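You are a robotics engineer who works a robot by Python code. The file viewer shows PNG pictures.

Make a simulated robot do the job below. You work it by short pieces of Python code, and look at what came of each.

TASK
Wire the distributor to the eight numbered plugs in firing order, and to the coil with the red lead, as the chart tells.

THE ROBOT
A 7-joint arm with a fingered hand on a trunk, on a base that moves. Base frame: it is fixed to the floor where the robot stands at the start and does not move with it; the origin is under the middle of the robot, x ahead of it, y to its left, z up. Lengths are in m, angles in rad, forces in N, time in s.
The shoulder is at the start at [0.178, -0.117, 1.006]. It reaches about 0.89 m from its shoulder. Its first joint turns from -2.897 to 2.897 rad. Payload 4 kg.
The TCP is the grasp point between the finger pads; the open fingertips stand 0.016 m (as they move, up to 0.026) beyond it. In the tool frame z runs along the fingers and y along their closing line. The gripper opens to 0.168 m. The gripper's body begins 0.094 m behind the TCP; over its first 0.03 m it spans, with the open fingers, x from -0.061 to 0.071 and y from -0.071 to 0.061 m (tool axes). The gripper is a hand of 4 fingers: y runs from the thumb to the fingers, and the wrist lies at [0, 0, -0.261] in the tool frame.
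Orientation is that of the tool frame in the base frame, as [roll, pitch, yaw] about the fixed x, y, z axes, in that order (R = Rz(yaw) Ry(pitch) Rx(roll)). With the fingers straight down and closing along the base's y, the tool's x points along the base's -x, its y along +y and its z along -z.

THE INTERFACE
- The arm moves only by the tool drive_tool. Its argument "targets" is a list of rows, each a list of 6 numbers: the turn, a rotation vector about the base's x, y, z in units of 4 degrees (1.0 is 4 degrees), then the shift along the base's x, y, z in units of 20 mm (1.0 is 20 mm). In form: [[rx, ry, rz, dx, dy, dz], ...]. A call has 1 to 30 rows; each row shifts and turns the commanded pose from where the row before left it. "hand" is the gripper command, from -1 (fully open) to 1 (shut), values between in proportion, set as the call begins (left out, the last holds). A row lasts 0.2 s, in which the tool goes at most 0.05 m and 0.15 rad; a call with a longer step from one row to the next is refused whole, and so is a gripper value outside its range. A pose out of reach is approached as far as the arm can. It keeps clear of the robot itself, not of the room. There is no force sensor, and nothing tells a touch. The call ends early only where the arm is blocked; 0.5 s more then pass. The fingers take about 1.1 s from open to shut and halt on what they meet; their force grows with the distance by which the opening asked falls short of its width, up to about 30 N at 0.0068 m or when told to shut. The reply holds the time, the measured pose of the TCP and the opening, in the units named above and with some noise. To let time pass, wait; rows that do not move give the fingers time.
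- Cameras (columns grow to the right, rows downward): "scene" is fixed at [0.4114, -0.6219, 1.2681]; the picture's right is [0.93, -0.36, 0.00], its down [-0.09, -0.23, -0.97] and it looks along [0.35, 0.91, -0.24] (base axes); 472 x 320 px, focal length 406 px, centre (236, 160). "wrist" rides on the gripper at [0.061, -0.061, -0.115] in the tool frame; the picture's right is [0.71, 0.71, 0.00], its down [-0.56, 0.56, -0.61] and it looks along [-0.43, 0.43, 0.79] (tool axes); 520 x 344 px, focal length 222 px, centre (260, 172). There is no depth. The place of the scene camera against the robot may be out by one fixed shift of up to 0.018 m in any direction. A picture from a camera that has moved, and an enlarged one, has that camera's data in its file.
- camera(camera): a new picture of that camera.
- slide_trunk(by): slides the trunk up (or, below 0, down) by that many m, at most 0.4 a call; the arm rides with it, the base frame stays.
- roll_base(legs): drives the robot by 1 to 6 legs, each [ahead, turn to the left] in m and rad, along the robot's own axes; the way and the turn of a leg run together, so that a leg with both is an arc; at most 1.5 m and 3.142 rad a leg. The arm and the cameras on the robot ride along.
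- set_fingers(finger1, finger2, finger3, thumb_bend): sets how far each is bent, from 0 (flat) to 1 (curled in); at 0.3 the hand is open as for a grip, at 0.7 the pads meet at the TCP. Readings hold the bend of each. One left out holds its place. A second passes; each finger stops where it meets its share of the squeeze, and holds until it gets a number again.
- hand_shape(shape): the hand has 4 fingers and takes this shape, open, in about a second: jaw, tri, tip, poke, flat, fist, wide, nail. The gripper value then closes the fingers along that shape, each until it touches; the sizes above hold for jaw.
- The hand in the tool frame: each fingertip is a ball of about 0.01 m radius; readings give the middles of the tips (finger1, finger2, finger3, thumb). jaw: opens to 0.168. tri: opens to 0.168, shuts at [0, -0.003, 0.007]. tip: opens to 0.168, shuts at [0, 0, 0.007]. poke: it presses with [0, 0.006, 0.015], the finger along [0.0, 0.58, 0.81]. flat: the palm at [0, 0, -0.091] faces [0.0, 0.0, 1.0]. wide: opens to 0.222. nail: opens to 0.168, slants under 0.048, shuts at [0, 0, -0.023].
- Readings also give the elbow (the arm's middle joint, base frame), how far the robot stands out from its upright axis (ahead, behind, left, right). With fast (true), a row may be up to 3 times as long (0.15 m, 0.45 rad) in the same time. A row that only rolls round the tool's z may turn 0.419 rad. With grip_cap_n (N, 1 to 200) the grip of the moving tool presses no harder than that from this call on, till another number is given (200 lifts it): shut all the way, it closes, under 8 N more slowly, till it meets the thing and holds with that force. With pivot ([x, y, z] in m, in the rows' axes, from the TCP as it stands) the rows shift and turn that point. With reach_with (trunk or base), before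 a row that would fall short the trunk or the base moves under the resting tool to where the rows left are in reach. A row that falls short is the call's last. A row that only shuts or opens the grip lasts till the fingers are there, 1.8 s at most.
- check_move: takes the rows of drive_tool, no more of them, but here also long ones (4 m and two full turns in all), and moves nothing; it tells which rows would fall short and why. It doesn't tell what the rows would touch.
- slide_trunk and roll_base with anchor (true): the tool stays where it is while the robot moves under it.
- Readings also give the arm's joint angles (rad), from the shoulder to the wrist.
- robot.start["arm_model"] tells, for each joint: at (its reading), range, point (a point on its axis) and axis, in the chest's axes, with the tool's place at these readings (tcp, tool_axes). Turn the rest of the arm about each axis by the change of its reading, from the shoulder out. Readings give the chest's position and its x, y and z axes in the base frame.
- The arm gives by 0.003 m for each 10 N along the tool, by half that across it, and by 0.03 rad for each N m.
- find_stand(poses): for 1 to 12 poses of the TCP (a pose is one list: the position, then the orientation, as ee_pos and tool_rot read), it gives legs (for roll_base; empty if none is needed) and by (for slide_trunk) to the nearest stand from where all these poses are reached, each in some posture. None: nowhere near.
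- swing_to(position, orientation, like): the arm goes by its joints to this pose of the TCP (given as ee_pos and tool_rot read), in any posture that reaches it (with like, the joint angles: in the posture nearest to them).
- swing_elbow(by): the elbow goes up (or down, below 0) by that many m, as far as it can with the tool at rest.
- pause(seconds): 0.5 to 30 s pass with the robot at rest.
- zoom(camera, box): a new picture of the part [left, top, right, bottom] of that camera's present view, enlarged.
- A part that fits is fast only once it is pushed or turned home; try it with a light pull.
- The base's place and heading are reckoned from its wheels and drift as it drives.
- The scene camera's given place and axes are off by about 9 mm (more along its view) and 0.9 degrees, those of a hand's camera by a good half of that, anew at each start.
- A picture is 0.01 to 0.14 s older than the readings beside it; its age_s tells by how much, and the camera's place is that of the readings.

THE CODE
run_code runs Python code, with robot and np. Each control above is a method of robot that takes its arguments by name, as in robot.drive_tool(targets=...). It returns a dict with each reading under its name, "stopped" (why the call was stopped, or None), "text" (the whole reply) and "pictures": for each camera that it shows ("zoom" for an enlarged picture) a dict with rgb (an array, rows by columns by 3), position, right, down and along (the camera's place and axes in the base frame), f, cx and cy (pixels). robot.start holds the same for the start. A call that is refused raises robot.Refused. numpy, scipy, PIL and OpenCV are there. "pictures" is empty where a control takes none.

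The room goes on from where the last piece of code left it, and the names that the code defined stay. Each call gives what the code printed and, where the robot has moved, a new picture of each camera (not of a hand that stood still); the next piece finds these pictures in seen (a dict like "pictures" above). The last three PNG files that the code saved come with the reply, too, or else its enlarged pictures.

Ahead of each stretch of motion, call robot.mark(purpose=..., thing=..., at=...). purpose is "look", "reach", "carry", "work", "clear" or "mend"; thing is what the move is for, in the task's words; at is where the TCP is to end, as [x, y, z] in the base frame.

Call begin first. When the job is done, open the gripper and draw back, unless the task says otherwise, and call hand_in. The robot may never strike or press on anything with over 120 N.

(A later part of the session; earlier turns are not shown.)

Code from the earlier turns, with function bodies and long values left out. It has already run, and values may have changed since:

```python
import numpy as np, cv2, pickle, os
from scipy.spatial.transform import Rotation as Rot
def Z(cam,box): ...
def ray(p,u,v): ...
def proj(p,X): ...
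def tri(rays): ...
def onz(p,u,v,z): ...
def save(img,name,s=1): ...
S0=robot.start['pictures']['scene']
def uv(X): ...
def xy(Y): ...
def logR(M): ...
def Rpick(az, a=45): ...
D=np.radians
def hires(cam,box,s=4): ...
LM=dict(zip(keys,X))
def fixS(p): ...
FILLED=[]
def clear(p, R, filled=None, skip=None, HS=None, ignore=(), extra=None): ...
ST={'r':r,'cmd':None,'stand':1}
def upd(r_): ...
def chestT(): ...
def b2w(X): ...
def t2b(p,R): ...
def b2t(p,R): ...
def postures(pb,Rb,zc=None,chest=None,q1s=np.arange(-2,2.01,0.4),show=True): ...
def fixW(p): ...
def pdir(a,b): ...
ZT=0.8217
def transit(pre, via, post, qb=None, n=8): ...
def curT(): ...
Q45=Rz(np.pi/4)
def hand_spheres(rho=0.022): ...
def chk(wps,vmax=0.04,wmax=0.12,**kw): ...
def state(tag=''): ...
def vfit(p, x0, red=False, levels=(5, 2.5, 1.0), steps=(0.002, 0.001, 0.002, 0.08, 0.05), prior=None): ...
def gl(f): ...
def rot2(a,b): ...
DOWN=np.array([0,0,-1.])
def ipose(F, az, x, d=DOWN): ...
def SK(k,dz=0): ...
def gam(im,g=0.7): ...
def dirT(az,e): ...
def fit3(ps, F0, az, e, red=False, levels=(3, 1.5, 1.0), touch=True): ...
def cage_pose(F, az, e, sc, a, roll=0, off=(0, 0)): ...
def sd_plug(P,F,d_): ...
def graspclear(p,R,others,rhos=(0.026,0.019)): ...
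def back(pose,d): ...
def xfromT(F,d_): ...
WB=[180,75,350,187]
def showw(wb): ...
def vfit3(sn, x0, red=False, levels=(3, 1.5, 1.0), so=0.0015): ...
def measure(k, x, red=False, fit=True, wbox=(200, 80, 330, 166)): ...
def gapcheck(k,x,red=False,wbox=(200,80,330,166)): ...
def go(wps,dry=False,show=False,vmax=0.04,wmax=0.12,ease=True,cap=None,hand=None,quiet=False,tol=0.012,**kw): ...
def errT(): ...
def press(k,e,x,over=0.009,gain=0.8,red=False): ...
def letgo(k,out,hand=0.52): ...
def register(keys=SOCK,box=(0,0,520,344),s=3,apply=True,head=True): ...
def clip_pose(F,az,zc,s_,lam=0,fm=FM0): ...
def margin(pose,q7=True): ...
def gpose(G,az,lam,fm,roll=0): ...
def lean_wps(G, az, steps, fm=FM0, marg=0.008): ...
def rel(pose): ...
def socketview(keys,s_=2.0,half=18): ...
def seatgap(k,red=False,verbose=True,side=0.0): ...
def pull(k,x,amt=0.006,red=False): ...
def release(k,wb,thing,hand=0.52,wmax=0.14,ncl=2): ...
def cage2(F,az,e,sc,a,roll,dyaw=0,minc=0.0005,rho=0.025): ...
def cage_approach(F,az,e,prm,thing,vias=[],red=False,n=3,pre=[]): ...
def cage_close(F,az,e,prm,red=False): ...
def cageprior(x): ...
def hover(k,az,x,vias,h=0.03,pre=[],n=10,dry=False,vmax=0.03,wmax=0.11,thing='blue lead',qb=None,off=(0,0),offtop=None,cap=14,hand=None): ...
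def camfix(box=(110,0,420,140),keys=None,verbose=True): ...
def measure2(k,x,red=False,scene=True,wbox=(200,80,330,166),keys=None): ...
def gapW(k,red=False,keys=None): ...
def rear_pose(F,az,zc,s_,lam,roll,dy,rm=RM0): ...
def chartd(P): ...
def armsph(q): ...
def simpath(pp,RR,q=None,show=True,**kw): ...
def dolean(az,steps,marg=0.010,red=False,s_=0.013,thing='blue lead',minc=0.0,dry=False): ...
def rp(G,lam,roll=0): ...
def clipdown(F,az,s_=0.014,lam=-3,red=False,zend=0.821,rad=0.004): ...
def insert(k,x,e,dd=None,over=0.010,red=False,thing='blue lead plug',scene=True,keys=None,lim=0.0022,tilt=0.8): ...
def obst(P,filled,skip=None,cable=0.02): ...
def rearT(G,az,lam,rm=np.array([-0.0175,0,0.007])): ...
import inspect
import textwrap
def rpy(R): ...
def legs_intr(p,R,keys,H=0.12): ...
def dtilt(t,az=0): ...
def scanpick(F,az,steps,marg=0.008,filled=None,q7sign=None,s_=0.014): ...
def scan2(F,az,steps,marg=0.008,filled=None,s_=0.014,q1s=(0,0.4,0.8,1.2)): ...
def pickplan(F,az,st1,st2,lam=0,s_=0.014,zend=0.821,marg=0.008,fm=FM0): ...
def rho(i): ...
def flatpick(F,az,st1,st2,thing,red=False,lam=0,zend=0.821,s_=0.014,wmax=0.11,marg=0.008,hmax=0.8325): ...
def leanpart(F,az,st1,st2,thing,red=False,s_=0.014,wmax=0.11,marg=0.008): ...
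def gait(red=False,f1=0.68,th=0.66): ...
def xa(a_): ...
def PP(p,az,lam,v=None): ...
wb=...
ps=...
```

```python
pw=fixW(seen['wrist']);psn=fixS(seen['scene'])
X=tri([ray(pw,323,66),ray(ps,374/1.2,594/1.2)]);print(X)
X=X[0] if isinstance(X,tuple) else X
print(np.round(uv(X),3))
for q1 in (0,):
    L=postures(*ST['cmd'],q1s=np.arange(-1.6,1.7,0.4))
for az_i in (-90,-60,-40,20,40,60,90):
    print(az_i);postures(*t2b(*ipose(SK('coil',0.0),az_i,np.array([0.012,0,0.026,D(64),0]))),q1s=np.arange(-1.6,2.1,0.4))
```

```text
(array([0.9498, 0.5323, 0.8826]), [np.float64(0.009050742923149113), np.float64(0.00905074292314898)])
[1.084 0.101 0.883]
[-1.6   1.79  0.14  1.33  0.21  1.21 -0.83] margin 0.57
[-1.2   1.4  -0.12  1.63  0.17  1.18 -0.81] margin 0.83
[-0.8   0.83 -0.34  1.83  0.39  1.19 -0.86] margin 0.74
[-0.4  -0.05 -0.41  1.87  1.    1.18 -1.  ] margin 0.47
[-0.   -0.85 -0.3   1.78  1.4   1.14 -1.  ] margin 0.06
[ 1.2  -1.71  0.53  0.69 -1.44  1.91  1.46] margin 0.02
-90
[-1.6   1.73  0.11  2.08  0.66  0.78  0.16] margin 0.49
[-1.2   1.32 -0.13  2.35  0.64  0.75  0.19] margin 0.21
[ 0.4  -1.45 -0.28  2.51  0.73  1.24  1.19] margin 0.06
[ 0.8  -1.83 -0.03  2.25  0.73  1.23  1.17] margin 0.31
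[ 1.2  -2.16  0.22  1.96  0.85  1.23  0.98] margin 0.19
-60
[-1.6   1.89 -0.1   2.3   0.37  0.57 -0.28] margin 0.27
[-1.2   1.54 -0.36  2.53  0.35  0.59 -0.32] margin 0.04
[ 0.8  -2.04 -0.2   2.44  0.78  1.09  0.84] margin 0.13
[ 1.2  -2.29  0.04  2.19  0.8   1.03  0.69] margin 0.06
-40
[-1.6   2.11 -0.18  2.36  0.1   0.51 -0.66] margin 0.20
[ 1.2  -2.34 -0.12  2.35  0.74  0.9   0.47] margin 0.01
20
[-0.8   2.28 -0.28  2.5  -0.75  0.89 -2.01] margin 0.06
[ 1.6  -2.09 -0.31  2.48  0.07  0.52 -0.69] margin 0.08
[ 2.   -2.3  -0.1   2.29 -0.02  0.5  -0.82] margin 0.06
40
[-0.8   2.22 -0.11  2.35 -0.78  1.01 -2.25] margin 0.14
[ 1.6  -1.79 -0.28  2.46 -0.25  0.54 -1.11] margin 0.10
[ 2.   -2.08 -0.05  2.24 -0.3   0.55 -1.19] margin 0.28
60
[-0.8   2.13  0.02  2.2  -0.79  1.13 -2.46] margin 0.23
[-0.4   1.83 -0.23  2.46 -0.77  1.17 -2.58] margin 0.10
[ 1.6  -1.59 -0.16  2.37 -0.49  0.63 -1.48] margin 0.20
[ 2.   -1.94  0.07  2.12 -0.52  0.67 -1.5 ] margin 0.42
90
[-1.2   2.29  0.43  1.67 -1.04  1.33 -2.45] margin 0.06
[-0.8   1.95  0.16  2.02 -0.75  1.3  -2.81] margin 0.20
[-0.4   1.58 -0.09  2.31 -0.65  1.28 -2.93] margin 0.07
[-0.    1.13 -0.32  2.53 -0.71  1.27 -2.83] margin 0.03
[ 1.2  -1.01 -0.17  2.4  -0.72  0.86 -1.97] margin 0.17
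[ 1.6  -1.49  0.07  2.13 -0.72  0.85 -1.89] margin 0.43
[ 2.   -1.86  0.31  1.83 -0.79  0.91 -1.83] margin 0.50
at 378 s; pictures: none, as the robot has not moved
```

```python
xg=np.array([0.013,-0.002,0.026,D(62),D(-8)])
for az_i in (50,70):
    tgt=ipose(SK('coil',0.03),az_i,xg);top=ipose(SK('coil',0.055)+[0.01,0.003,0],az_i-4,xg)
    wb=[PP((0.888,0.05,1.11),163,-24,0.02),PP((0.835,0.02,1.07),195,-24,0.03),t2b(*top)+(0.03,),t2b(*tgt)+(0.015,)]
    go(wb,dry=True,show=True,wmax=0.13);chk(wb,wmax=0.13)
```

```text
0 [ 1.19 -1.69  0.52  0.7  -1.46  1.91  1.47] 0.0001 (0.1643, 'T1', 'arm')
4 [ 1.68 -2.1   0.85  0.36 -1.46  1.83  1.31] 0.0 (0.1725, 'P1', 'th')
6 [ 2.09 -2.35  0.96  0.2  -1.46  1.68  0.92] 0.0031 (0.1498, 'coil', 'th')
7 [ 2.16 -2.35  0.94  0.25 -1.46  1.6   0.74] 0.0151 (0.1349, 'coil', 'th')
8 [ 2.23 -2.35  0.91  0.32 -1.46  1.51  0.55] 0.0253 (0.1202, 'coil', 'th')
9 [ 2.34 -2.35  0.87  0.42 -1.46  1.39  0.34] 0.0334 (0.1049, 'coil', 'th')
10 [ 2.48 -2.35  0.82  0.57 -1.46  1.27  0.09] 0.0382 (0.09, 'coil', 'th')
11 [ 2.61 -2.35  0.77  0.73 -1.46  1.16 -0.17] 0.0372 (0.0766, 'coil', 'th')
12 [ 2.57 -2.33  0.31  1.6  -0.77  0.89 -1.03] 0.0 (0.066, 'coil', 'th')
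15 [ 2.59 -2.28  0.37  1.64 -0.84  0.87 -1.2 ] 0.0001 (0.0346, 'coil', 'th')
n 15 ikerr 0.0382 worst (0.0346, 'coil', 'th', 15) chart (0.205, 'f1', 3) table 0.164 q [ 2.59 -2.28  0.37  1.64 -0.84  0.87 -1.2 ]
n 15 ikerr 0.0382 worst (0.0346, 'coil', 'th', 15) chart (0.205, 'f1', 3) table 0.164 q [ 2.59 -2.28  0.37  1.64 -0.84  0.87 -1.2 ]
would fall short: row 7, 8, 9, 10, 11, 12, 13, 14, 15 (row 7: joint 2, 5 at its end (1 is at the shoulder); short by 0.019 m and 0.122 rad; another posture of the arm reaches the last pose; with reach_with the robot looks for a place from which the rows are in reach)
0 [ 1.19 -1.69  0.52  0.7  -1.46  1.91  1.47] 0.0001 (0.1643, 'T1', 'arm')
4 [ 1.67 -2.09  0.84  0.37 -1.46  1.84  1.32] 0.0 (0.1731, 'P1', 'th')
6 [ 2.09 -2.35  0.96  0.2  -1.46  1.69  0.93] 0.0034 (0.1492, 'coil', 'th')
7 [ 2.15 -2.35  0.94  0.25 -1.46  1.6   0.76] 0.0155 (0.1342, 'coil', 'th')
8 [ 2.23 -2.35  0.91  0.32 -1.46  1.52  0.58] 0.0248 (0.1212, 'coil', 'th')
9 [ 2.31 -2.35  0.89  0.39 -1.46  1.42  0.38] 0.0298 (0.1104, 'coil', 'th')
10 [ 2.4  -2.35  0.85  0.48 -1.46  1.33  0.18] 0.0314 (0.1009, 'coil', 'th')
11 [ 2.49 -2.35  0.82  0.59 -1.46  1.24 -0.03] 0.0295 (0.0929, 'coil', 'th')
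12 [ 2.57 -2.35  0.79  0.7  -1.46  1.17 -0.23] 0.0244 (0.0845, 'coil', 'f1')
13 [ 2.63 -2.35  0.76  0.8  -1.46  1.12 -0.42] 0.0167 (0.078, 'coil', 'f1')
16 [ 2.51 -2.2   0.61  1.2  -1.3   1.05 -0.99] 0.0 (0.056, 'coil', 'th')
18 [ 2.59 -2.25  0.66  1.2  -1.28  1.06 -1.1 ] 0.0001 (0.0346, 'coil', 'th')
n 18 ikerr 0.0314 worst (0.0346, 'coil', 'th', 18) chart (0.205, 'f1', 3) table 0.164 q [ 2.59 -2.25  0.66  1.2  -1.28  1.06 -1.1 ]
n 18 ikerr 0.0314 worst (0.0346, 'coil', 'th', 18) chart (0.205, 'f1', 3) table 0.164 q [ 2.59 -2.25  0.66  1.2  -1.28  1.06 -1.1 ]
would fall short: row 7, 8, 9, 10, 11, 12, 13, 14, 15, 16, 17, 18 (row 7: joint 2, 5 at its end (1 is at the shoulder); short by 0.019 m and 0.122 rad; another posture of the arm reaches the last pose; with reach_with the robot looks for a place from which the rows are in reach)
at 382 s; pictures: scene, wrist
```

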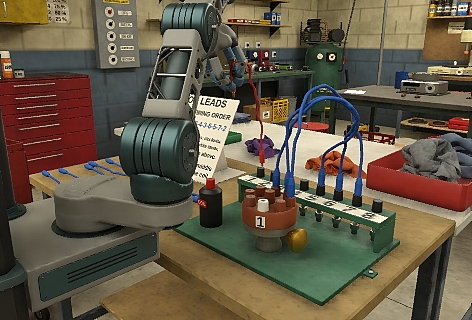

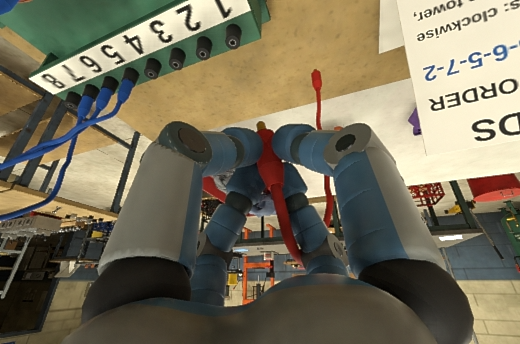

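```python
done=False
for az_i,q1 in ((50,1.8),(65,1.6),(80,1.6),(-75,0.8)):
    tgt=ipose(SK('coil',0.03),az_i,xg);top=ipose(SK('coil',0.055)+[0.008,0.003,0],az_i,xg)
    L=postures(*t2b(*tgt),q1s=[q1],show=False)
    if not L: continue
    wb=transit([],[(0.89,0.05,1.11),(0.835,0.02,1.065)],[top,tgt+(0.015,)],qb=L[0][1],n=10)
    for w_ in wb:
        p_,R_=b2t(*w_[:2]);d_=R_@Q45.T@pdir(xg[3],xg[4]);v_=R_@Q45.T;print(np.round(p_,3),np.round(d_,2),'Xaz %.0f'%np.degrees(np.arctan2(v_[1,0],v_[0,0])),end=' ; ')
    print();go(wb,dry=True,wmax=0.13,vmax=0.03)
    if chk(wb,wmax=0.13,vmax=0.03) and ST['chart']>0.015:
        robot.mark(purpose='carry',thing='red lead to the coil',at=[float(v) for v in wb[-1][0]])
        go(wb,wmax=0.13,vmax=0.03);state();done=True;break
if done:
    w=fixW(Z('wrist',WB));x,im=vfit(w,xg,red=True,prior=cageprior,levels=(3,1.2))
    x,e,dd=measure2('coil',x,red=True)
```

```text
[0.898 0.05  1.144] [-0.2  -0.13 -0.97] Xaz 168 ; [0.893 0.05  1.121] [-0.3  -0.13 -0.95] Xaz 176 ; [0.887 0.049 1.103] [-0.36 -0.11 -0.93] Xaz -177 ; [0.872 0.042 1.088] [-0.4  -0.09 -0.91] Xaz -170 ; [0.852 0.03  1.074] [-0.41 -0.06 -0.91] Xaz -165 ; [0.833 0.019 1.064] [-0.4  -0.03 -0.92] Xaz -159 ; [0.815 0.008 1.055] [-0.34  0.   -0.94] Xaz -154 ; [ 0.796 -0.003  1.047] [-0.26  0.02 -0.97] Xaz -149 ; [ 0.776 -0.015  1.04 ] [-0.14  0.02 -0.99] Xaz -142 ; [ 0.756 -0.028  1.036] [-0. -0. -1.] Xaz -134 ; [ 0.748 -0.031  1.011] [-0. -0. -1.] Xaz -134 ; 
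n 15 ikerr 0.0002 worst (0.0346, 'coil', 'th', 15) chart (0.201, 'f2', 5) table 0.164 q [ 2.69 -2.35  0.42  1.58 -0.87  0.89 -1.19]
n 15 ikerr 0.0002 worst (0.0346, 'coil', 'th', 15) chart (0.201, 'f2', 5) table 0.164 q [ 2.69 -2.35  0.42  1.58 -0.87  0.89 -1.19]
every row is in reach
t 389.8 at [ 0.7497 -0.0298  1.0108] err [1.3 1.3 0.2] q [ 2.13 -1.96  0.14  1.94 -0.7   0.77 -1.22]
 t 389.8 err [1.3 1.3 0.2] gap 0.0159 rho/z f1,th,f2,f3: 19.1/8.5 16.2/4.6 14.2/5.8 9.8/4.6 h [0.9989 0.9999 1.0118 1.0088]
F [ 0.0091 -0.0018  0.0273] a 73.0 b -10.9 | s19 up9.8 r15.3 | s19 up8.7 r16.2 | s28 up-11.8 r13.7 | s25 up-8.2 r13.3 score 0.20
few rings ['coil']
F [ 0.0121 -0.0022  0.0204] a 77.6 b -10.1 | s14 up4.0 r13.9 | s14 up2.6 r12.2 | s21 up-18.3 r20.5 | s18 up-14.7 r17.1 score 0.10
ball-socket [ 2.3  2.1 22.1] d [ 0.196  0.176 -0.965]
at 390 s; pictures: scene, wrist, a.png
```

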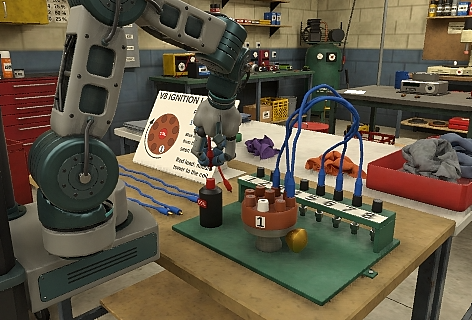

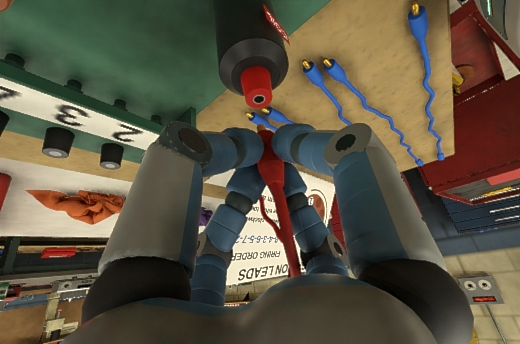

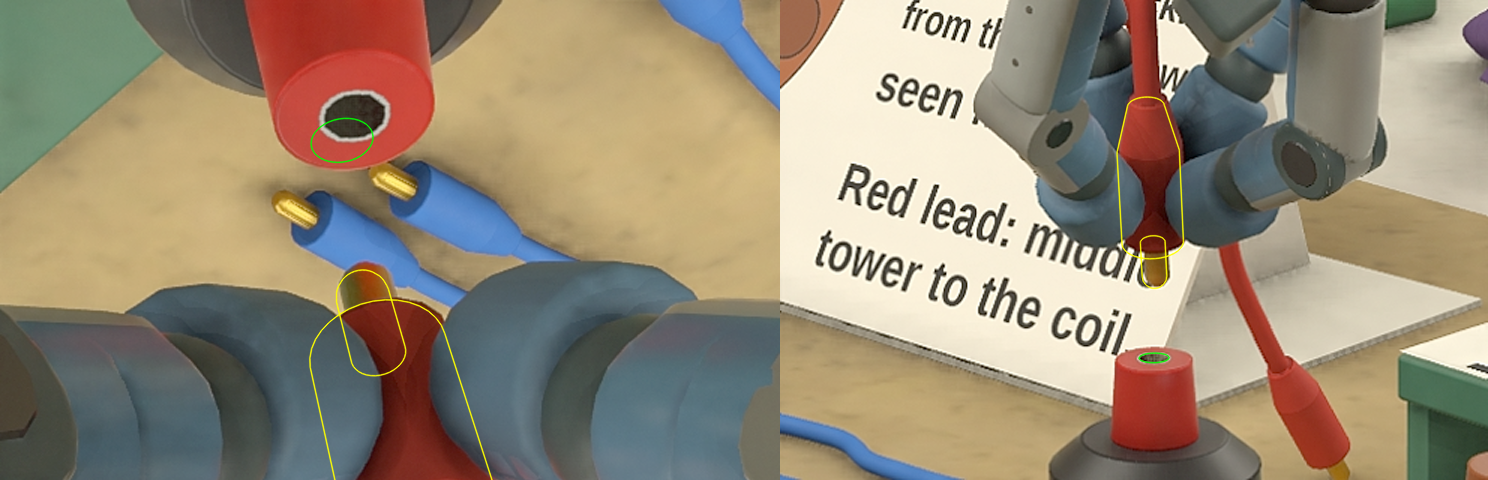

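```python
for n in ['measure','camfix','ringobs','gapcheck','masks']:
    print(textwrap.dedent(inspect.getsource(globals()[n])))
r=measure('coil',np.array([0.0091,-0.0018,0.0273,D(73),D(-10)]),red=True);print(r)
```

```text
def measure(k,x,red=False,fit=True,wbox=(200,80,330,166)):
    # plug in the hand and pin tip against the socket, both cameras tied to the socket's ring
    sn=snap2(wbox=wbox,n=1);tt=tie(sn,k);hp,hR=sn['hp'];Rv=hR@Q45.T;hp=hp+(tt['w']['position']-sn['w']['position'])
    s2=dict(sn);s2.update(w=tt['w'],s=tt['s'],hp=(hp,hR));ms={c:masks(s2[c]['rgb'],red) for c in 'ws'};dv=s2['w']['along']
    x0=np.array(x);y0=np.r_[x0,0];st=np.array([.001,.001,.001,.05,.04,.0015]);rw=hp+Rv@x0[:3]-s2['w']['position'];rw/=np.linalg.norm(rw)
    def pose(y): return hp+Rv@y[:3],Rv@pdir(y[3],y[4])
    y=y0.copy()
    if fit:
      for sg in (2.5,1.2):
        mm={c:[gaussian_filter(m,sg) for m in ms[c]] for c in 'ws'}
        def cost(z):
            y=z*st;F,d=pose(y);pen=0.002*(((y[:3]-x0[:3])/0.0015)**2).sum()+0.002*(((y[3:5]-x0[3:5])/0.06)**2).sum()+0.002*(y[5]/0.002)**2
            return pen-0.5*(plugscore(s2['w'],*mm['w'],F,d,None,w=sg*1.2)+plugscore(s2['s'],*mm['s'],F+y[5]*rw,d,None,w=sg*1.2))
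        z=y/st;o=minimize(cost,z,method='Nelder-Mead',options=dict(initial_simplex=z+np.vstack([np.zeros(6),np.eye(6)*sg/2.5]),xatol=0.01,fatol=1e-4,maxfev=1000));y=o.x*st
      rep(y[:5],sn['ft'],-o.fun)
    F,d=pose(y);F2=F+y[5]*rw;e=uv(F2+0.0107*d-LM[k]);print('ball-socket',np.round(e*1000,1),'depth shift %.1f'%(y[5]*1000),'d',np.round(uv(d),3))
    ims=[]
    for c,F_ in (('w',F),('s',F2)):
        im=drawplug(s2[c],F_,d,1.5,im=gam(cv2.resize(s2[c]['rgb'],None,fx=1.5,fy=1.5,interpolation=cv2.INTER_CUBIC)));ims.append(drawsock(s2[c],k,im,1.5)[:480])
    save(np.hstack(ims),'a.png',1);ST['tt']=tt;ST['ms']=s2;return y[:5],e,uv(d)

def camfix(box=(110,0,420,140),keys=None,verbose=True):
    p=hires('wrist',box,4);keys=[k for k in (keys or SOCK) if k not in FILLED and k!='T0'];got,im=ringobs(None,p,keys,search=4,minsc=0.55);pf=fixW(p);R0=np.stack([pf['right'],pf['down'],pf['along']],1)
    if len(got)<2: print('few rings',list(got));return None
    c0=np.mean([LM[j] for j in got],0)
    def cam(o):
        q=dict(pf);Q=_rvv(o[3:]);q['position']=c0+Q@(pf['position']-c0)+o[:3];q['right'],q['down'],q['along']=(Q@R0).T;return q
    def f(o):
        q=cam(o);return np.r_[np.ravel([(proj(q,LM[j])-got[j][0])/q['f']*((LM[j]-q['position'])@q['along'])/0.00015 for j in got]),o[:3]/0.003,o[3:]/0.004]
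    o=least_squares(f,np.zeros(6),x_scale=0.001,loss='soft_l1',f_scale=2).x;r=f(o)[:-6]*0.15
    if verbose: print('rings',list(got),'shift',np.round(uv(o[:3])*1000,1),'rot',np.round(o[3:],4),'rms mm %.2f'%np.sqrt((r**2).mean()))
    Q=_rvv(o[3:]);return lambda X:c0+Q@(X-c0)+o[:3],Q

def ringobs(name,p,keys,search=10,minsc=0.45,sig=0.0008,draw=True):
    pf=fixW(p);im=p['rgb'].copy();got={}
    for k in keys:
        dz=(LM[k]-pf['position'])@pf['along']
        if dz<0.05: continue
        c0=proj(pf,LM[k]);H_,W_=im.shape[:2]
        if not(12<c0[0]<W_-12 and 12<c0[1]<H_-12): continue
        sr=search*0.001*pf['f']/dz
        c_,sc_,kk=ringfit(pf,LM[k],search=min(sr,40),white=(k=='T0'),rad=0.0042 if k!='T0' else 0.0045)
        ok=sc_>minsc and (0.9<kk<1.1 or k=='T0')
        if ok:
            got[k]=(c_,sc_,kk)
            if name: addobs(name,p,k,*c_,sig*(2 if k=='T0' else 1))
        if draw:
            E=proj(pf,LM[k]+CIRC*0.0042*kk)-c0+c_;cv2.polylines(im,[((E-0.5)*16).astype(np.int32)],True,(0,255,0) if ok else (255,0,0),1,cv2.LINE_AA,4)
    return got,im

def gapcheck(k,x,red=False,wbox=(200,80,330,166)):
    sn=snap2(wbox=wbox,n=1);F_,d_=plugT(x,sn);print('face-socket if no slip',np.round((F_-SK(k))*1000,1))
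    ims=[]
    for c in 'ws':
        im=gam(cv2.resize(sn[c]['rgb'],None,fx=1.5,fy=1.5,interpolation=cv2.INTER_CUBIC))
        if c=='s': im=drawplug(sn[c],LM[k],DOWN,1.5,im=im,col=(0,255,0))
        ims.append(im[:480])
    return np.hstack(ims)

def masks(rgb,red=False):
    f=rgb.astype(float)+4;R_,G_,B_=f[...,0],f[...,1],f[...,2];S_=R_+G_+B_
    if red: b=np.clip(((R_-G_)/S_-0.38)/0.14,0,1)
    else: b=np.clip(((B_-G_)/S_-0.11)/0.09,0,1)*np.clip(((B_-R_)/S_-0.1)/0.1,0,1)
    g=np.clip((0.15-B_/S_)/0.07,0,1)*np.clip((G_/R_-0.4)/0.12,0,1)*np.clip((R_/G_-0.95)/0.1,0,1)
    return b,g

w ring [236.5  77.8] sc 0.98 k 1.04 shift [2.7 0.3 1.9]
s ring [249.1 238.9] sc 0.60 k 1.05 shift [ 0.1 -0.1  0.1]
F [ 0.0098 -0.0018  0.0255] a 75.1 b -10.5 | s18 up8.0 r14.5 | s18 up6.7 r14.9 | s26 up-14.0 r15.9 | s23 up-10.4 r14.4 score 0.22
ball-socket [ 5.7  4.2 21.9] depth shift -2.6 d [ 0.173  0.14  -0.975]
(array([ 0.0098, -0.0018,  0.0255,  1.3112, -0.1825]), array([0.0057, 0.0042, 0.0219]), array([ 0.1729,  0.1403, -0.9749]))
at 390 s; pictures: a.png
```

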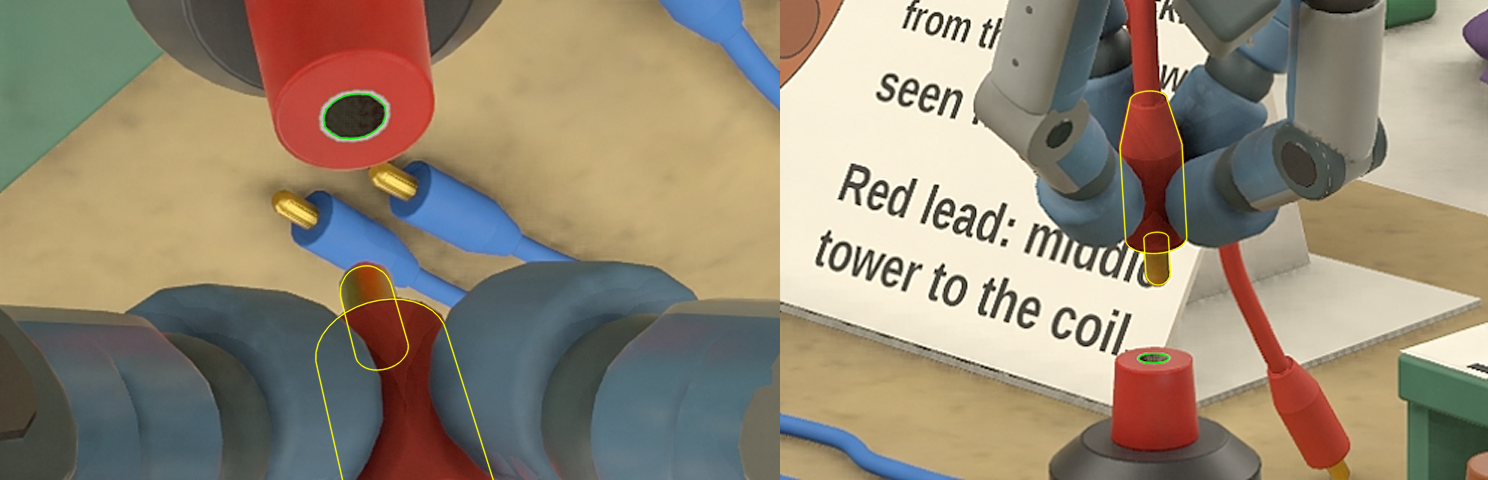

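```python
def lineup(k,x,e,dd=None,thing='blue lead plug',tilt=0.9,h=0.007):
    p_,R_=curT();robot.mark(purpose='work',thing=thing+' into '+k,at=[float(v) for v in t2b(p_-e-[0,0,0.0107],R_)[0]])
    dz=e[2]-h;p0_,R0_=p_,R_
    if dd is not None and np.hypot(dd[0],dd[1])>0.04:
        ball=p_+R_@Q45.T@(x[:3]+0.0107*pdir(x[3],x[4]));Q=Rot.from_rotvec(tilt*logR(rot2(dd,DOWN))).as_matrix();p_=ball+Q@(p_-ball);R_=Q@R_
    return go([t2b(p_+[-0.85*e[0],-0.85*e[1],-0.45*dz],R_)+(0.008,),t2b(p_+[-e[0],-e[1],-dz],R_)+(0.008,)])
x,e,dd=r
lineup('coil',x,e,dd,thing='red lead plug',h=0.008);state()
x,e,dd=measure('coil',x,red=True)
```

```text
t 390.9 at [ 0.7495 -0.0283  0.9961] err [ 0.8  2.2 -0.8] q [ 2.   -1.97  0.19  1.86 -0.58  0.95 -1.11]
 t 390.9 err [ 0.8  2.2 -0.8] gap 0.0159 rho/z f1,th,f2,f3: 19.1/8.5 16.2/4.6 14.2/5.8 9.8/4.6 h [0.9866 0.9866 0.9952 0.9923]
w ring [238.  162.8] sc 0.89 k 1.02 shift [1.4 1.4 1.7]
s ring [247.4 199.4] sc 0.46 k 1.04 shift [ 0.1 -0.   0. ]
F [ 0.0102 -0.0017  0.0245] a 76.6 b -10.1 | s17 up7.1 r14.1 | s17 up5.7 r14.3 | s25 up-15.2 r17.1 | s22 up-11.6 r15.1 score 0.22
ball-socket [1.  1.  7.9] depth shift -1.2 d [ 0.033  0.037 -0.999]
at 391 s; pictures: scene, wrist, a.png
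```

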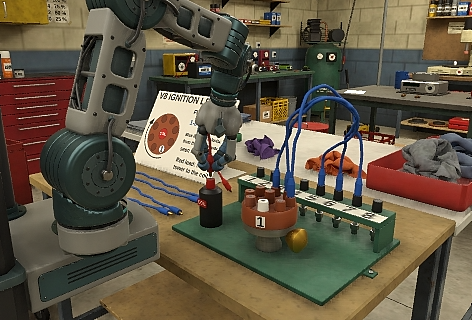

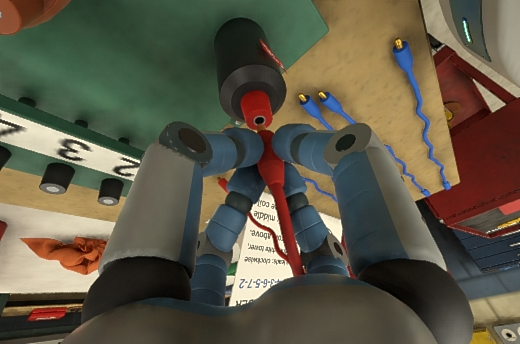

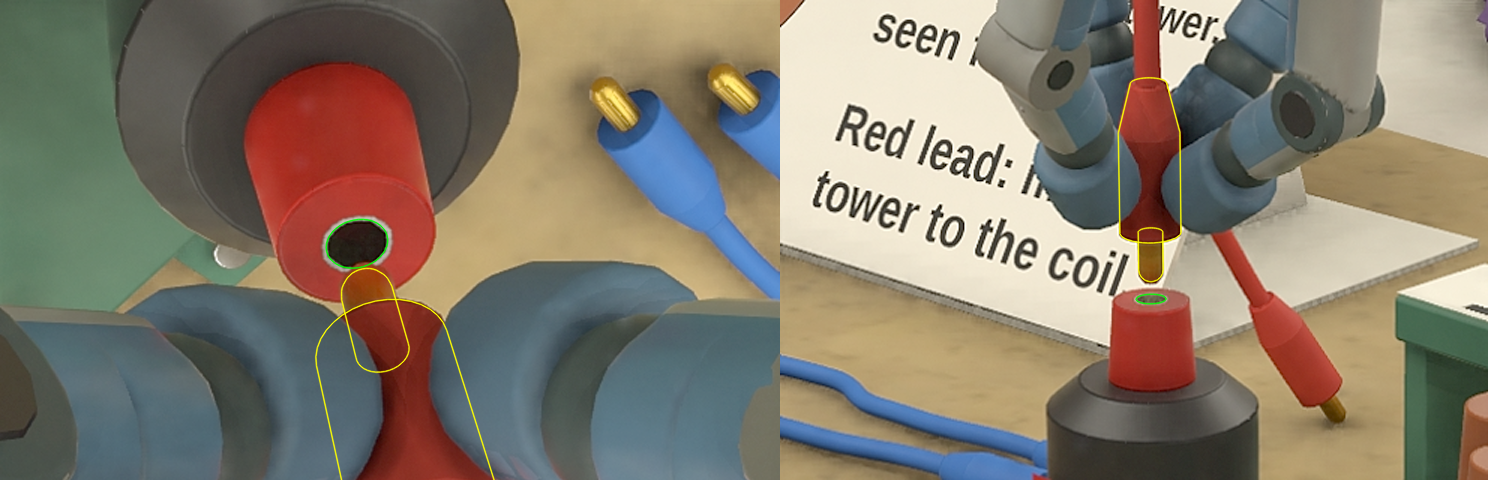

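```python
im=press('coil',e,x,over=0.010,gain=0.6,red=True);save(im,'b.png',1)
```

```text
t 392.6 at [ 0.7493 -0.029   0.9751] err [1.2 2.1 6.8] q [ 2.01 -1.99  0.22  1.9  -0.54  0.88 -1.18]
 t 392.6 err [1.2 2.1 6.8] gap 0.0164 rho/z f1,th,f2,f3: 19.1/8.5 16.2/4.6 14.2/5.8 9.8/4.6 h [0.9654 0.9656 0.9742 0.9714]
face-socket if no slip [-0.6 -0.3 -3. ]
at 393 s; pictures: scene, wrist, b.png
```

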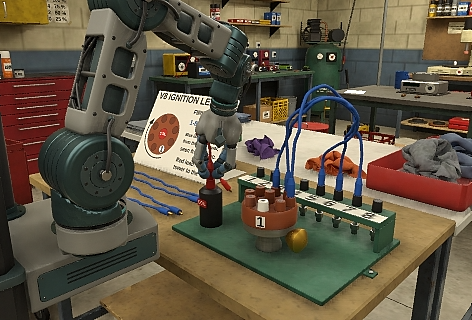

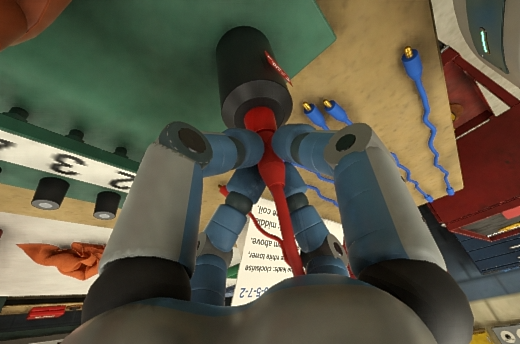

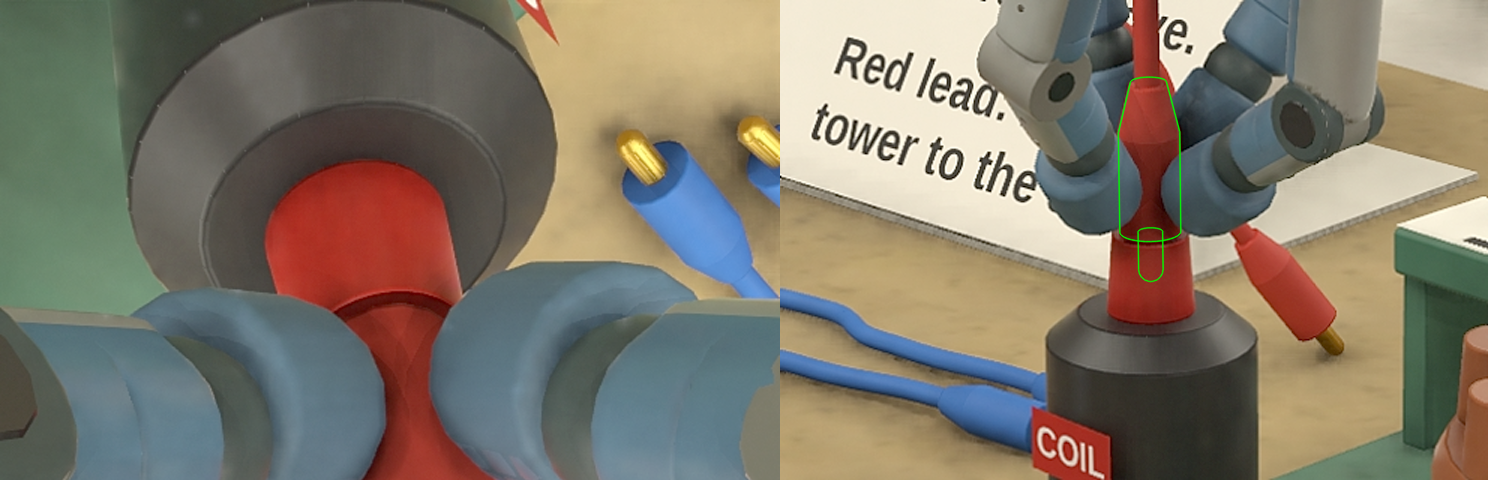

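```python
im=pull('coil',x,red=True);save(im,'b.png',1)
u,v=proj(fixS(S0),LM['coil']+[0,0,0.01]);p=fixS(Z('scene',[u-39,v-26,u+39,v+27]));save(gam(p['rgb']),'c.png',2)
tip=uv(onz(p,*( (np.array([1335-780,348])/1.5) if False else np.array([0,0]) ),ZT+0.003)) if False else None
print(p['rgb'].shape)
```

```text
t 393.4 at [ 0.7493 -0.0291  0.9779] err [ 1.2  1.9 -3.2] q [ 2.   -1.98  0.21  1.9  -0.54  0.9  -1.16]
 t 393.4 err [ 1.2  1.9 -3.2] gap 0.016 rho/z f1,th,f2,f3: 19.1/8.5 16.2/4.6 14.2/5.8 9.8/4.6 h [0.9684 0.9684 0.9769 0.9741]
face-socket if no slip [-2.4 -0.9 -1.3]
(320, 472, 3)
at 393 s; pictures: scene, wrist, b.png, c.png
```

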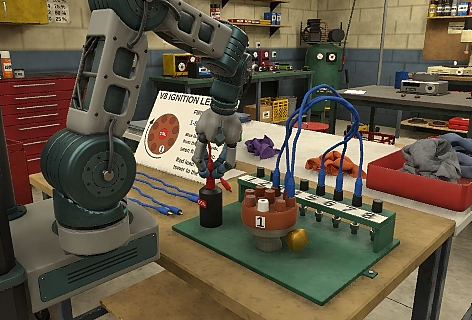

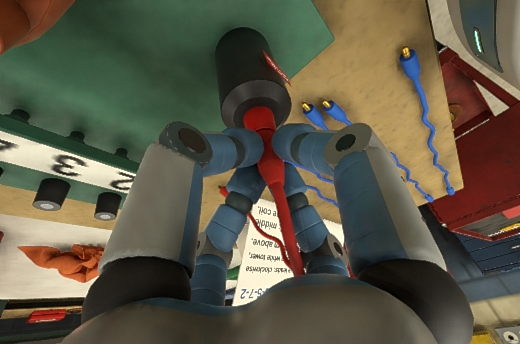

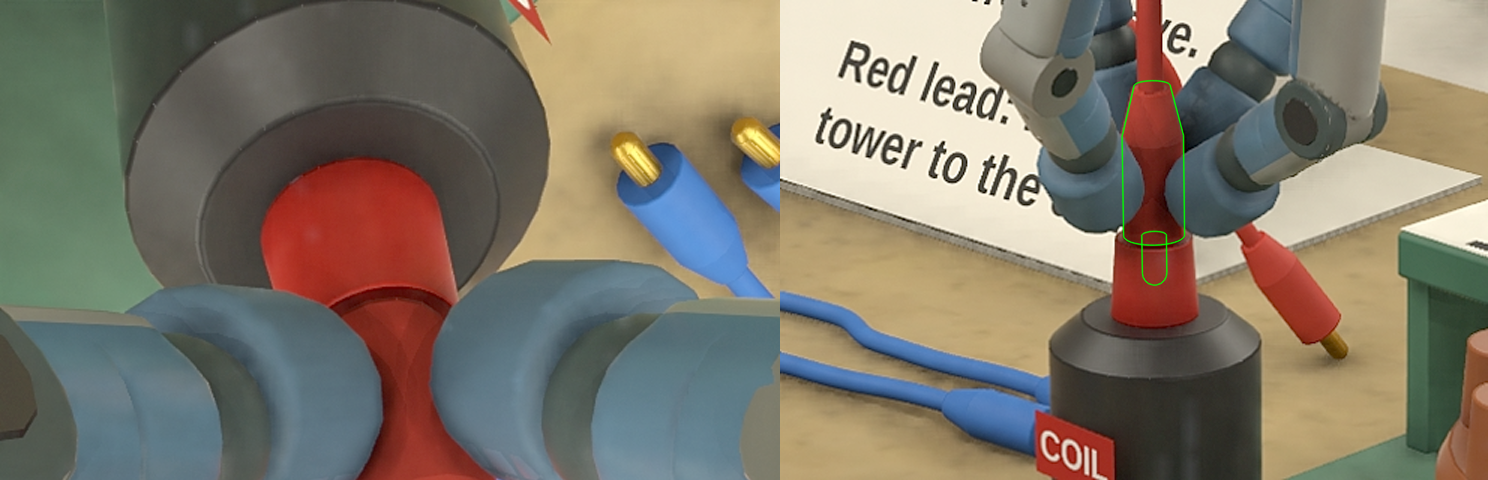

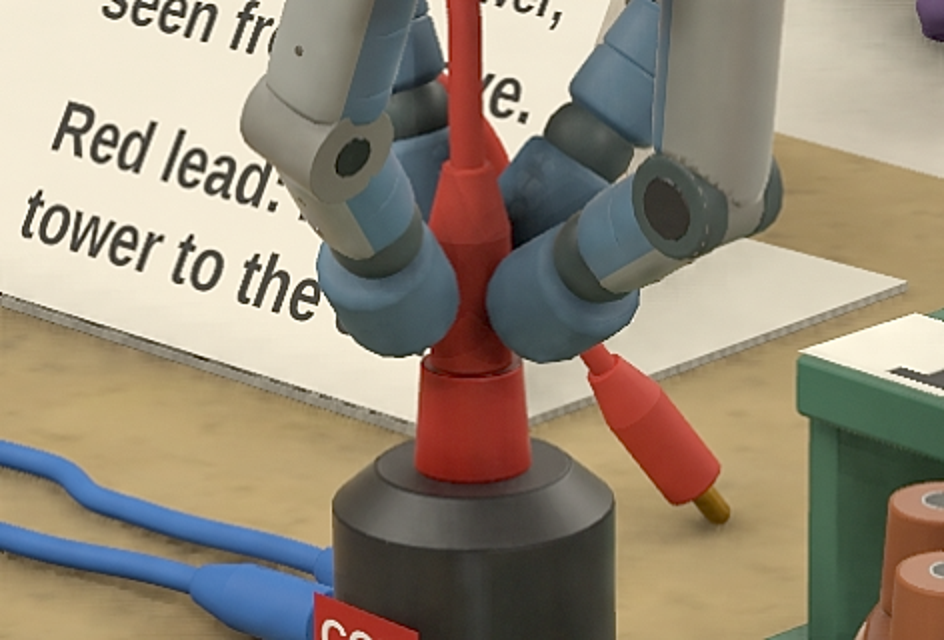

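```python
tip=uv(onz(p,358,256,ZT+0.003));print(tip)
pw=fixW(Z('wrist',[190,165,255,208]));save(gam(pw['rgb']),'c.png',1)
best=None
for az0 in (-60,-30,0,20):
    for e0 in (-35,-50):
        F_,az_,e_,im=fit3([p],tip-0.011*dirT(D(az0),D(e0)),D(az0),D(e0),red=True)
save(im,'a.png',1.5)
```

```text
[0.9583 0.1161 0.8247]
F [0.953  0.1188 0.8335] az -24.7 e -54.3 score 0.41
F [0.953  0.1188 0.8335] az -24.9 e -54.3 score 0.41
F [0.953  0.1188 0.8335] az -24.7 e -54.3 score 0.41
F [0.953  0.1188 0.8335] az -24.8 e -54.3 score 0.41
F [0.953  0.1188 0.8335] az -24.7 e -54.3 score 0.41
F [0.953  0.1188 0.8335] az -24.7 e -54.3 score 0.41
F [0.953  0.1188 0.8335] az -24.7 e -54.3 score 0.41
F [0.953  0.1188 0.8335] az -24.7 e -54.3 score 0.41
at 393 s; pictures: c.png, a.png
```

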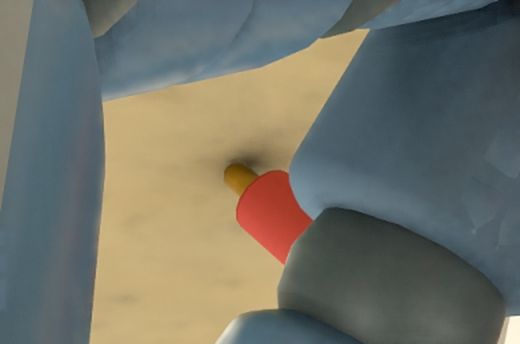

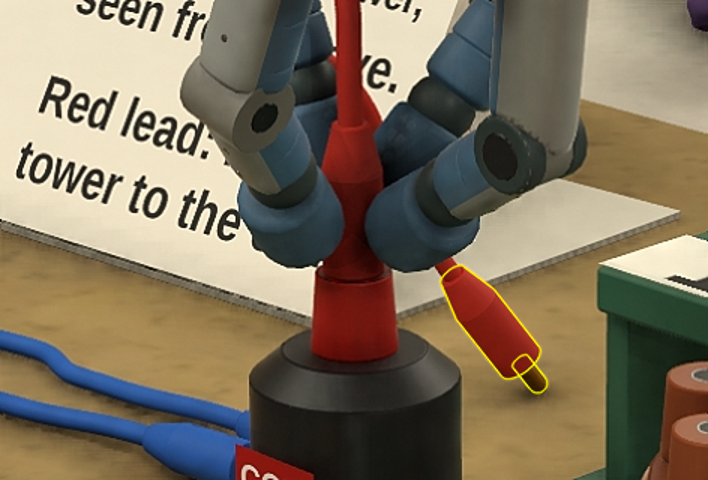

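```python
F,az,e=F_,az_,e_
for prm in ((0.024,54,0,0),(0.024,60,0,0),(0.024,60,0,20)):
    gp,up=cage2(F,az,e,*prm);print(prm,np.round(gp[0],3),up,clear(*gp,HS=hand_spheres(0.026),ignore=('table',)));postures(*t2b(*gp),q1s=np.arange(-1.2,2.1,0.4))
for a_ in (62,75):
  for az_i in range(-180,180,15):
    ip=ipose(SK('C'),az_i,xa(a_));m=margin(ip)
    print(a_,az_i,clear(*ip,HS=hand_spheres(0.016),ignore=('C',),filled=FILLED+['coil']),None if m is None else (round(m[0],2),np.round(m[1],1)),legs_intr(*ip,['T4','T5','T6']))
```

```text
, 0) [0.94  0.125 0.86 ] 0 (0.0278, 'rail', 'f1')
[-1.2   1.29  0.63  1.62 -0.    0.89  2.71] margin 0.29
[-0.8   0.8   0.46  1.92 -0.    0.76  2.8 ] margin 0.21
[-0.4   0.24  0.36  2.08 -0.    0.7   2.96] margin 0.04
[ 0.4  -0.9   0.49  1.87 -0.01  0.78 -2.98] margin 0.02
[ 0.8  -1.37  0.68  1.55 -0.01  0.92 -2.91] margin 0.09
[ 1.2  -1.77  0.94  1.07 -0.01  1.13 -2.91] margin 0.09
(0.024, 60, 0, 0) [0.94  0.125 0.86 ] 0 (0.0301, 'rail', 'f1')
[-1.2   1.25  0.55  1.77  0.05  0.73  2.71] margin 0.29
[-0.8   0.76  0.39  2.04  0.06  0.62  2.81] margin 0.20
[-0.4   0.17  0.3   2.18  0.07  0.58  2.98] margin 0.02
[ 0.4  -0.99  0.45  1.95  0.11  0.69 -2.97] margin 0.03
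[ 0.8  -1.45  0.63  1.63  0.13  0.83 -2.94] margin 0.06
[ 1.2  -1.84  0.88  1.19  0.17  1.02 -2.99] margin 0.01
(0.024, 60, 0, 20) [0.94  0.125 0.86 ] 0 (0.0308, 'chart', 'th')
[-1.2   1.28  0.55  1.77  0.    0.72  2.36] margin 0.64
[-0.8   0.79  0.38  2.05  0.01  0.61  2.45] margin 0.51
[-0.4   0.21  0.29  2.2   0.03  0.56  2.62] margin 0.37
[ 0.   -0.41  0.31  2.17  0.06  0.57  2.82] margin 0.18
[ 0.4  -0.96  0.43  1.98  0.08  0.65  2.96] margin 0.04
[ 1.2  -1.82  0.85  1.25  0.12  0.97  2.97] margin 0.03
[ 1.6  -2.19  1.24  0.51  0.24  1.3   2.8 ] margin 0.17
62 -180 (-0.0054, 'plugT4', 'th') (np.float64(0.55), array([ 0.8, -0.6,  0.1,  2. ,  0.7,  1.5,  1.6])) T4:0mm th -13 T5:0mm f1 -14 T6:75mm f2 -4
62 -165 (-0.0135, 'plugT5', 'f1') (np.float64(0.53), array([ 0.8, -0.8,  0.1,  2. ,  0.8,  1.4,  1.3])) T4:70mm wrist -23 T5:0mm f1 -20 T6:60mm f2 -2
62 -150 (-0.0054, 'plugT5', 'f1') (np.float64(0.5), array([-0.4,  0.9,  0.2,  1.9,  1. ,  1.1,  0.5])) T4:70mm wrist -23 T5:0mm f1 -13 T6:35mm f2 -5
62 -135 (-0.0045, 'plugT4', 'f1') (np.float64(0.54), array([-0.8,  1.4,  0.3,  1.7,  0.9,  1. ,  0.2])) T4:0mm f1 -14 T5:75mm f2 -4 T6:30mm f2 -7
62 -120 (-0.0135, 'plugT4', 'f1') (np.float64(0.64), array([-0.8,  1.4,  0.2,  1.9,  0.8,  0.8,  0.1])) T4:0mm f1 -20 T5:60mm f2 -2 T6:free
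62 -105 (-0.0054, 'plugT4', 'f1') (np.float64(0.55), array([-1.2,  1.8,  0.3,  1.8,  0.7,  0.8, -0.1])) T4:0mm f1 -13 T5:35mm f2 -5 T6:free
62 -90 (0.0025, 'plugT4', 'f1') (np.float64(0.47), array([-1.2,  1.9,  0.2,  1.9,  0.5,  0.7, -0.3])) T4:75mm f2 -4 T5:30mm f2 -7 T6:free
62 -75 (0.0052, 'plugT5', 'f2') (np.float64(0.35), array([-1.2,  2. ,  0.1,  2. ,  0.3,  0.6, -0.5])) T4:60mm f2 -3 T5:free T6:free
62 -60 (0.0061, 'plugT4', 'f2') (np.float64(0.28), array([ 1.6, -2. , -0.1,  2.3,  0.7,  0.8,  0.2])) T4:35mm f2 -5 T5:free T6:free
62 -45 (0.0037, 'plugT4', 'f2') (np.float64(0.3), array([-0.8,  2.1, -0.1,  2.3, -0.2,  0.5, -1.1])) T4:30mm f2 -7 T5:free T6:free
62 -30 (0.0052, 'plugT4', 'f2') (np.float64(0.16), array([-0.8,  2.2, -0. ,  2.2, -0.4,  0.6, -1.3])) T4:free T5:free T6:free
62 -15 (0.0054, 'plugT6', 'f3') (np.float64(0.24), array([-0.4,  2. , -0.1,  2.3, -0.7,  0.7, -1.6])) T4:free T5:free T6:free
62 0 (0.0037, 'plugT6', 'f3') (np.float64(0.29), array([-0.4,  2.1, -0. ,  2.2, -0.8,  0.8, -1.8])) T4:free T5:free T6:30mm f3 -7
62 15 (0.0057, 'plugT6', 'f3') (np.float64(0.29), array([-0.4,  2.1,  0.1,  2. , -0.9,  1. , -2. ])) T4:free T5:free T6:35mm f3 -6
62 30 (0.0054, 'plugT5', 'f3') (np.float64(0.38), array([-0. ,  1.7,  0. ,  2.2, -0.9,  1.1, -2.2])) T4:free T5:free T6:60mm f3 -2
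62 45 (0.0032, 'plugT6', 'th') (np.float64(0.5), array([-0. ,  1.6,  0.1,  2.1, -1. ,  1.2, -2.3])) T4:free T5:30mm f3 -7 T6:75mm f3 -3
62 60 (-0.005, 'plugT6', 'th') (np.float64(0.46), array([-0. ,  1.5,  0.2,  1.9, -1. ,  1.3, -2.4])) T4:free T5:35mm f3 -6 T6:0mm th -12
62 75 (-0.0135, 'plugT6', 'th') (np.float64(0.54), array([ 1.6, -0.9,  0.2,  2. , -0.9,  1. , -2. ])) T4:free T5:60mm f3 -2 T6:0mm th -20
62 90 (-0.0054, 'plugT6', 'th') (np.float64(0.5), array([ 1.2, -0.4,  0.1,  2.1, -1. ,  1.2, -2.3])) T4:30mm f3 -7 T5:75mm f3 -3 T6:0mm th -13
62 105 (-0.005, 'plugT5', 'th') (np.float64(0.47), array([ 1.2, -0.4,  0.2,  1.9, -1. ,  1.3, -2.5])) T4:35mm f3 -6 T5:0mm th -12 T6:70mm wrist -23
62 120 (-0.0135, 'plugT5', 'th') (np.float64(0.44), array([-0. ,  1.1,  0.3,  1.8, -0.2,  1.6,  2.5])) T4:60mm f3 -2 T5:0mm th -20 T6:70mm wrist -23
62 135 (-0.0054, 'plugT5', 'th') (np.float64(0.49), array([ 0.4,  0.4,  0.1,  2. , -0. ,  1.5,  2.4])) T4:75mm f3 -3 T5:0mm th -13 T6:0mm f1 -14
62 150 (-0.0135, 'plugT6', 'f1') (np.float64(0.51), array([0.4, 0.2, 0.1, 2. , 0.4, 1.5, 1.9])) T4:0mm th -12 T5:70mm wrist -23 T6:0mm f1 -20
62 165 (-0.0135, 'plugT4', 'th') (np.float64(0.56), array([0.4, 0. , 0.2, 2. , 0.7, 1.4, 1.5])) T4:0mm th -20 T5:70mm wrist -23 T6:0mm f1 -13
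75 -180 (-0.0014, 'plugT4', 'th') (np.float64(0.74), array([-0.4,  1.2,  0.2,  1.8,  0.6,  1.2,  1. ])) T4:5mm th -19 T5:10mm f1 -19 T6:95mm palm -4
75 -165 (-0.0119, 'plugT5', 'f1') (np.float64(0.71), array([-0.8,  1.6,  0.4,  1.5,  0.8,  1.2,  0.6])) T4:80mm wrist -25 T5:0mm f1 -12 T6:95mm palm -4
75 -150 (-0.0046, 'plugT5', 'f1') (np.float64(0.79), array([-0.8,  1.6,  0.3,  1.6,  0.7,  1.2,  0.5])) T4:80mm wrist -25 T5:0mm f1 -4 T6:80mm f2 -1
75 -135 (-0.0007, 'plugT4', 'f1') (np.float64(0.79), array([-0.8,  1.6,  0.3,  1.7,  0.6,  1.1,  0.3])) T4:10mm f1 -19 T5:95mm palm -4 T6:25mm f2 -6
75 -120 (-0.0119, 'plugT4', 'f1') (np.float64(0.73), array([-0.8,  1.6,  0.2,  1.8,  0.5,  1. ,  0.1])) T4:0mm f1 -12 T5:95mm palm -4 T6:15mm f2 -12
75 -105 (-0.0046, 'plugT4', 'f1') (np.float64(0.65), array([-0.8,  1.6,  0.1,  1.9,  0.4,  0.9, -0.1])) T4:0mm f1 -4 T5:80mm f2 -1 T6:40mm f2 -1
75 -90 (0.0011, 'plugT5', 'f2') (np.float64(0.59), array([-0.8,  1.7,  0.1,  2. ,  0.3,  0.9, -0.3])) T4:95mm palm -4 T5:25mm f2 -6 T6:free
75 -75 (-0.002, 'plugT5', 'f2') (np.float64(0.55), array([-0.8,  1.8,  0. ,  2. ,  0.1,  0.8, -0.5])) T4:95mm palm -4 T5:15mm f2 -12 T6:free
75 -60 (0.0026, 'plugT5', 'f2') (np.float64(0.5), array([-0.8,  1.9,  0. ,  2. , -0. ,  0.8, -0.8])) T4:80mm f2 -1 T5:40mm f2 -1 T6:free
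75 -45 (0.0011, 'plugT4', 'f2') (np.float64(0.41), array([-0.8,  1.9,  0. ,  2. , -0.1,  0.8, -1. ])) T4:25mm f2 -6 T5:free T6:free
75 -30 (-0.002, 'plugT4', 'f2') (np.float64(0.33), array([-0.8,  2. ,  0.1,  2. , -0.3,  0.9, -1.3])) T4:15mm f2 -12 T5:free T6:free
75 -15 (-0.0019, 'plugT6', 'f3') (np.float64(0.38), array([-0.4,  1.8, -0.1,  2.2, -0.4,  0.9, -1.6])) T4:40mm f2 -1 T5:free T6:20mm f3 -11
75 0 (0.0006, 'plugT6', 'f3') (np.float64(0.45), array([-0.4,  1.8, -0. ,  2.1, -0.5,  1. , -1.8])) T4:free T5:free T6:25mm f3 -7
75 15 (0.0032, 'plugT5', 'f3') (np.float64(0.53), array([-0.4,  1.8,  0. ,  2. , -0.5,  1. , -2. ])) T4:free T5:free T6:70mm f3 -1
75 30 (-0.0019, 'plugT5', 'f3') (np.float64(0.54), array([-0.4,  1.8,  0.1,  2. , -0.6,  1.1, -2.2])) T4:free T5:20mm f3 -11 T6:95mm palm -4
75 45 (0.0006, 'plugT5', 'f3') (np.float64(0.56), array([-0.4,  1.8,  0.2,  1.9, -0.6,  1.2, -2.4])) T4:free T5:25mm f3 -7 T6:95mm palm -4
75 60 (-0.0041, 'plugT6', 'th') (np.float64(0.47), array([ 1.6, -1.1, -0. ,  2.1, -0.5,  1. , -1.9])) T4:free T5:70mm f3 -1 T6:0mm th -3
75 75 (-0.0127, 'plugT6', 'th') (np.float64(0.54), array([ 1.6, -1.1,  0. ,  2. , -0.6,  1.1, -2.1])) T4:20mm f3 -11 T5:95mm palm -4 T6:0mm th -13
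75 90 (-0.0014, 'plugT6', 'th') (np.float64(0.62), array([ 1.6, -1.1,  0.1,  1.9, -0.6,  1.1, -2.3])) T4:25mm f3 -7 T5:95mm palm -4 T6:5mm th -19
75 105 (-0.0041, 'plugT5', 'th') (np.float64(0.49), array([ 1.6, -1.1,  0.2,  1.9, -0.6,  1.2, -2.5])) T4:70mm f3 -1 T5:0mm th -3 T6:80mm wrist -25
75 120 (-0.0127, 'plugT5', 'th') (np.float64(0.59), array([-0.4,  1.5,  0.3,  1.7,  0. ,  1.4,  2.3])) T4:95mm palm -4 T5:0mm th -13 T6:80mm wrist -25
75 135 (-0.0014, 'plugT5', 'th') (np.float64(0.6), array([-0.4,  1.4,  0.3,  1.7,  0.3,  1.4,  1.9])) T4:95mm palm -4 T5:5mm th -19 T6:75mm palm -19
75 150 (-0.0119, 'plugT6', 'f1') (np.float64(0.64), array([-0.4,  1.3,  0.3,  1.7,  0.5,  1.4,  1.5])) T4:0mm th -3 T5:80mm wrist -25 T6:0mm f1 -12
75 165 (-0.0127, 'plugT4', 'th') (np.float64(0.7), array([-0.4,  1.2,  0.2,  1.8,  0.6,  1.3,  1.3])) T4:0mm th -13 T5:80mm wrist -25 T6:0mm f1 -4
at 393 s; pictures: none, as the robot has not moved
```

```python
p_,R_=curT();p_=p_+errT();Rv=R_@Q45.T;print(np.round(Rv,2))
Xd=Rv[:,0]*[1,1,0];Xd/=np.linalg.norm(Xd)
wb=[t2b(p_+0.006*Xd-0.02*Rv[:,2],R_)+(0.012,),t2b(p_+0.022*Xd+[0,-0.01,0.055],R_)+(0.025,),PP((0.775,-0.075,1.07),245,-8,0.03)]
go(wb,dry=True,show=True,wmax=0.14)
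if chk(wb,wmax=0.14):
    robot.mark(purpose='clear',thing='red plug seated in the coil',at=[float(v) for v in wb[-1][0]])
    upd(robot.drive_tool(targets=[[0,0,0,0,0,0]],hand=0.54));FILLED.append('coil')
    go(wb,wmax=0.14)
    u,v=proj(fixS(S0),xy(F));p=fixS(Z('scene',[u-45,v-36,u+33,v+17]))
    F_,az_,e_,im=fit3([p],F,az,e,red=True,levels=(6,3,1.5,1.0));save(im,'a.png',1.5)
```

```text
[[-0.68 -0.73  0.06]
 [-0.68  0.66  0.32]
 [-0.28  0.17 -0.94]]
0 [ 2.   -1.98  0.2   1.9  -0.55  0.9  -1.15] 0.0 (0.009, 'coil', 'th')
4 [ 1.99 -1.88  0.1   1.81 -0.72  1.09 -1.07] 0.0 (0.0714, 'coil', 'th')
7 [ 1.87 -1.9   0.15  1.59 -0.5   1.31 -1.39] 0.0 (0.0843, 'plugT4', 'th')
n 7 ikerr 0.0001 worst (0.009, 'coil', 'th', 0) chart (0.309, 'f3', 0) table 0.136 q [ 1.87 -1.9   0.15  1.59 -0.5   1.31 -1.39]
n 7 ikerr 0.0001 worst (0.009, 'coil', 'th', 0) chart (0.309, 'f3', 0) table 0.136 q [ 1.87 -1.9   0.15  1.59 -0.5   1.31 -1.39]
every row is in reach
t 396.3 at [ 0.7764 -0.0733  1.0685] err [ 1.4  1.7 -1.5] q [ 1.88 -1.91  0.18  1.57 -0.52  1.31 -1.38]
F [0.953  0.1188 0.8335] az -27.6 e -54.5 score 0.40
at 396 s; pictures: scene, wrist, a.png
```

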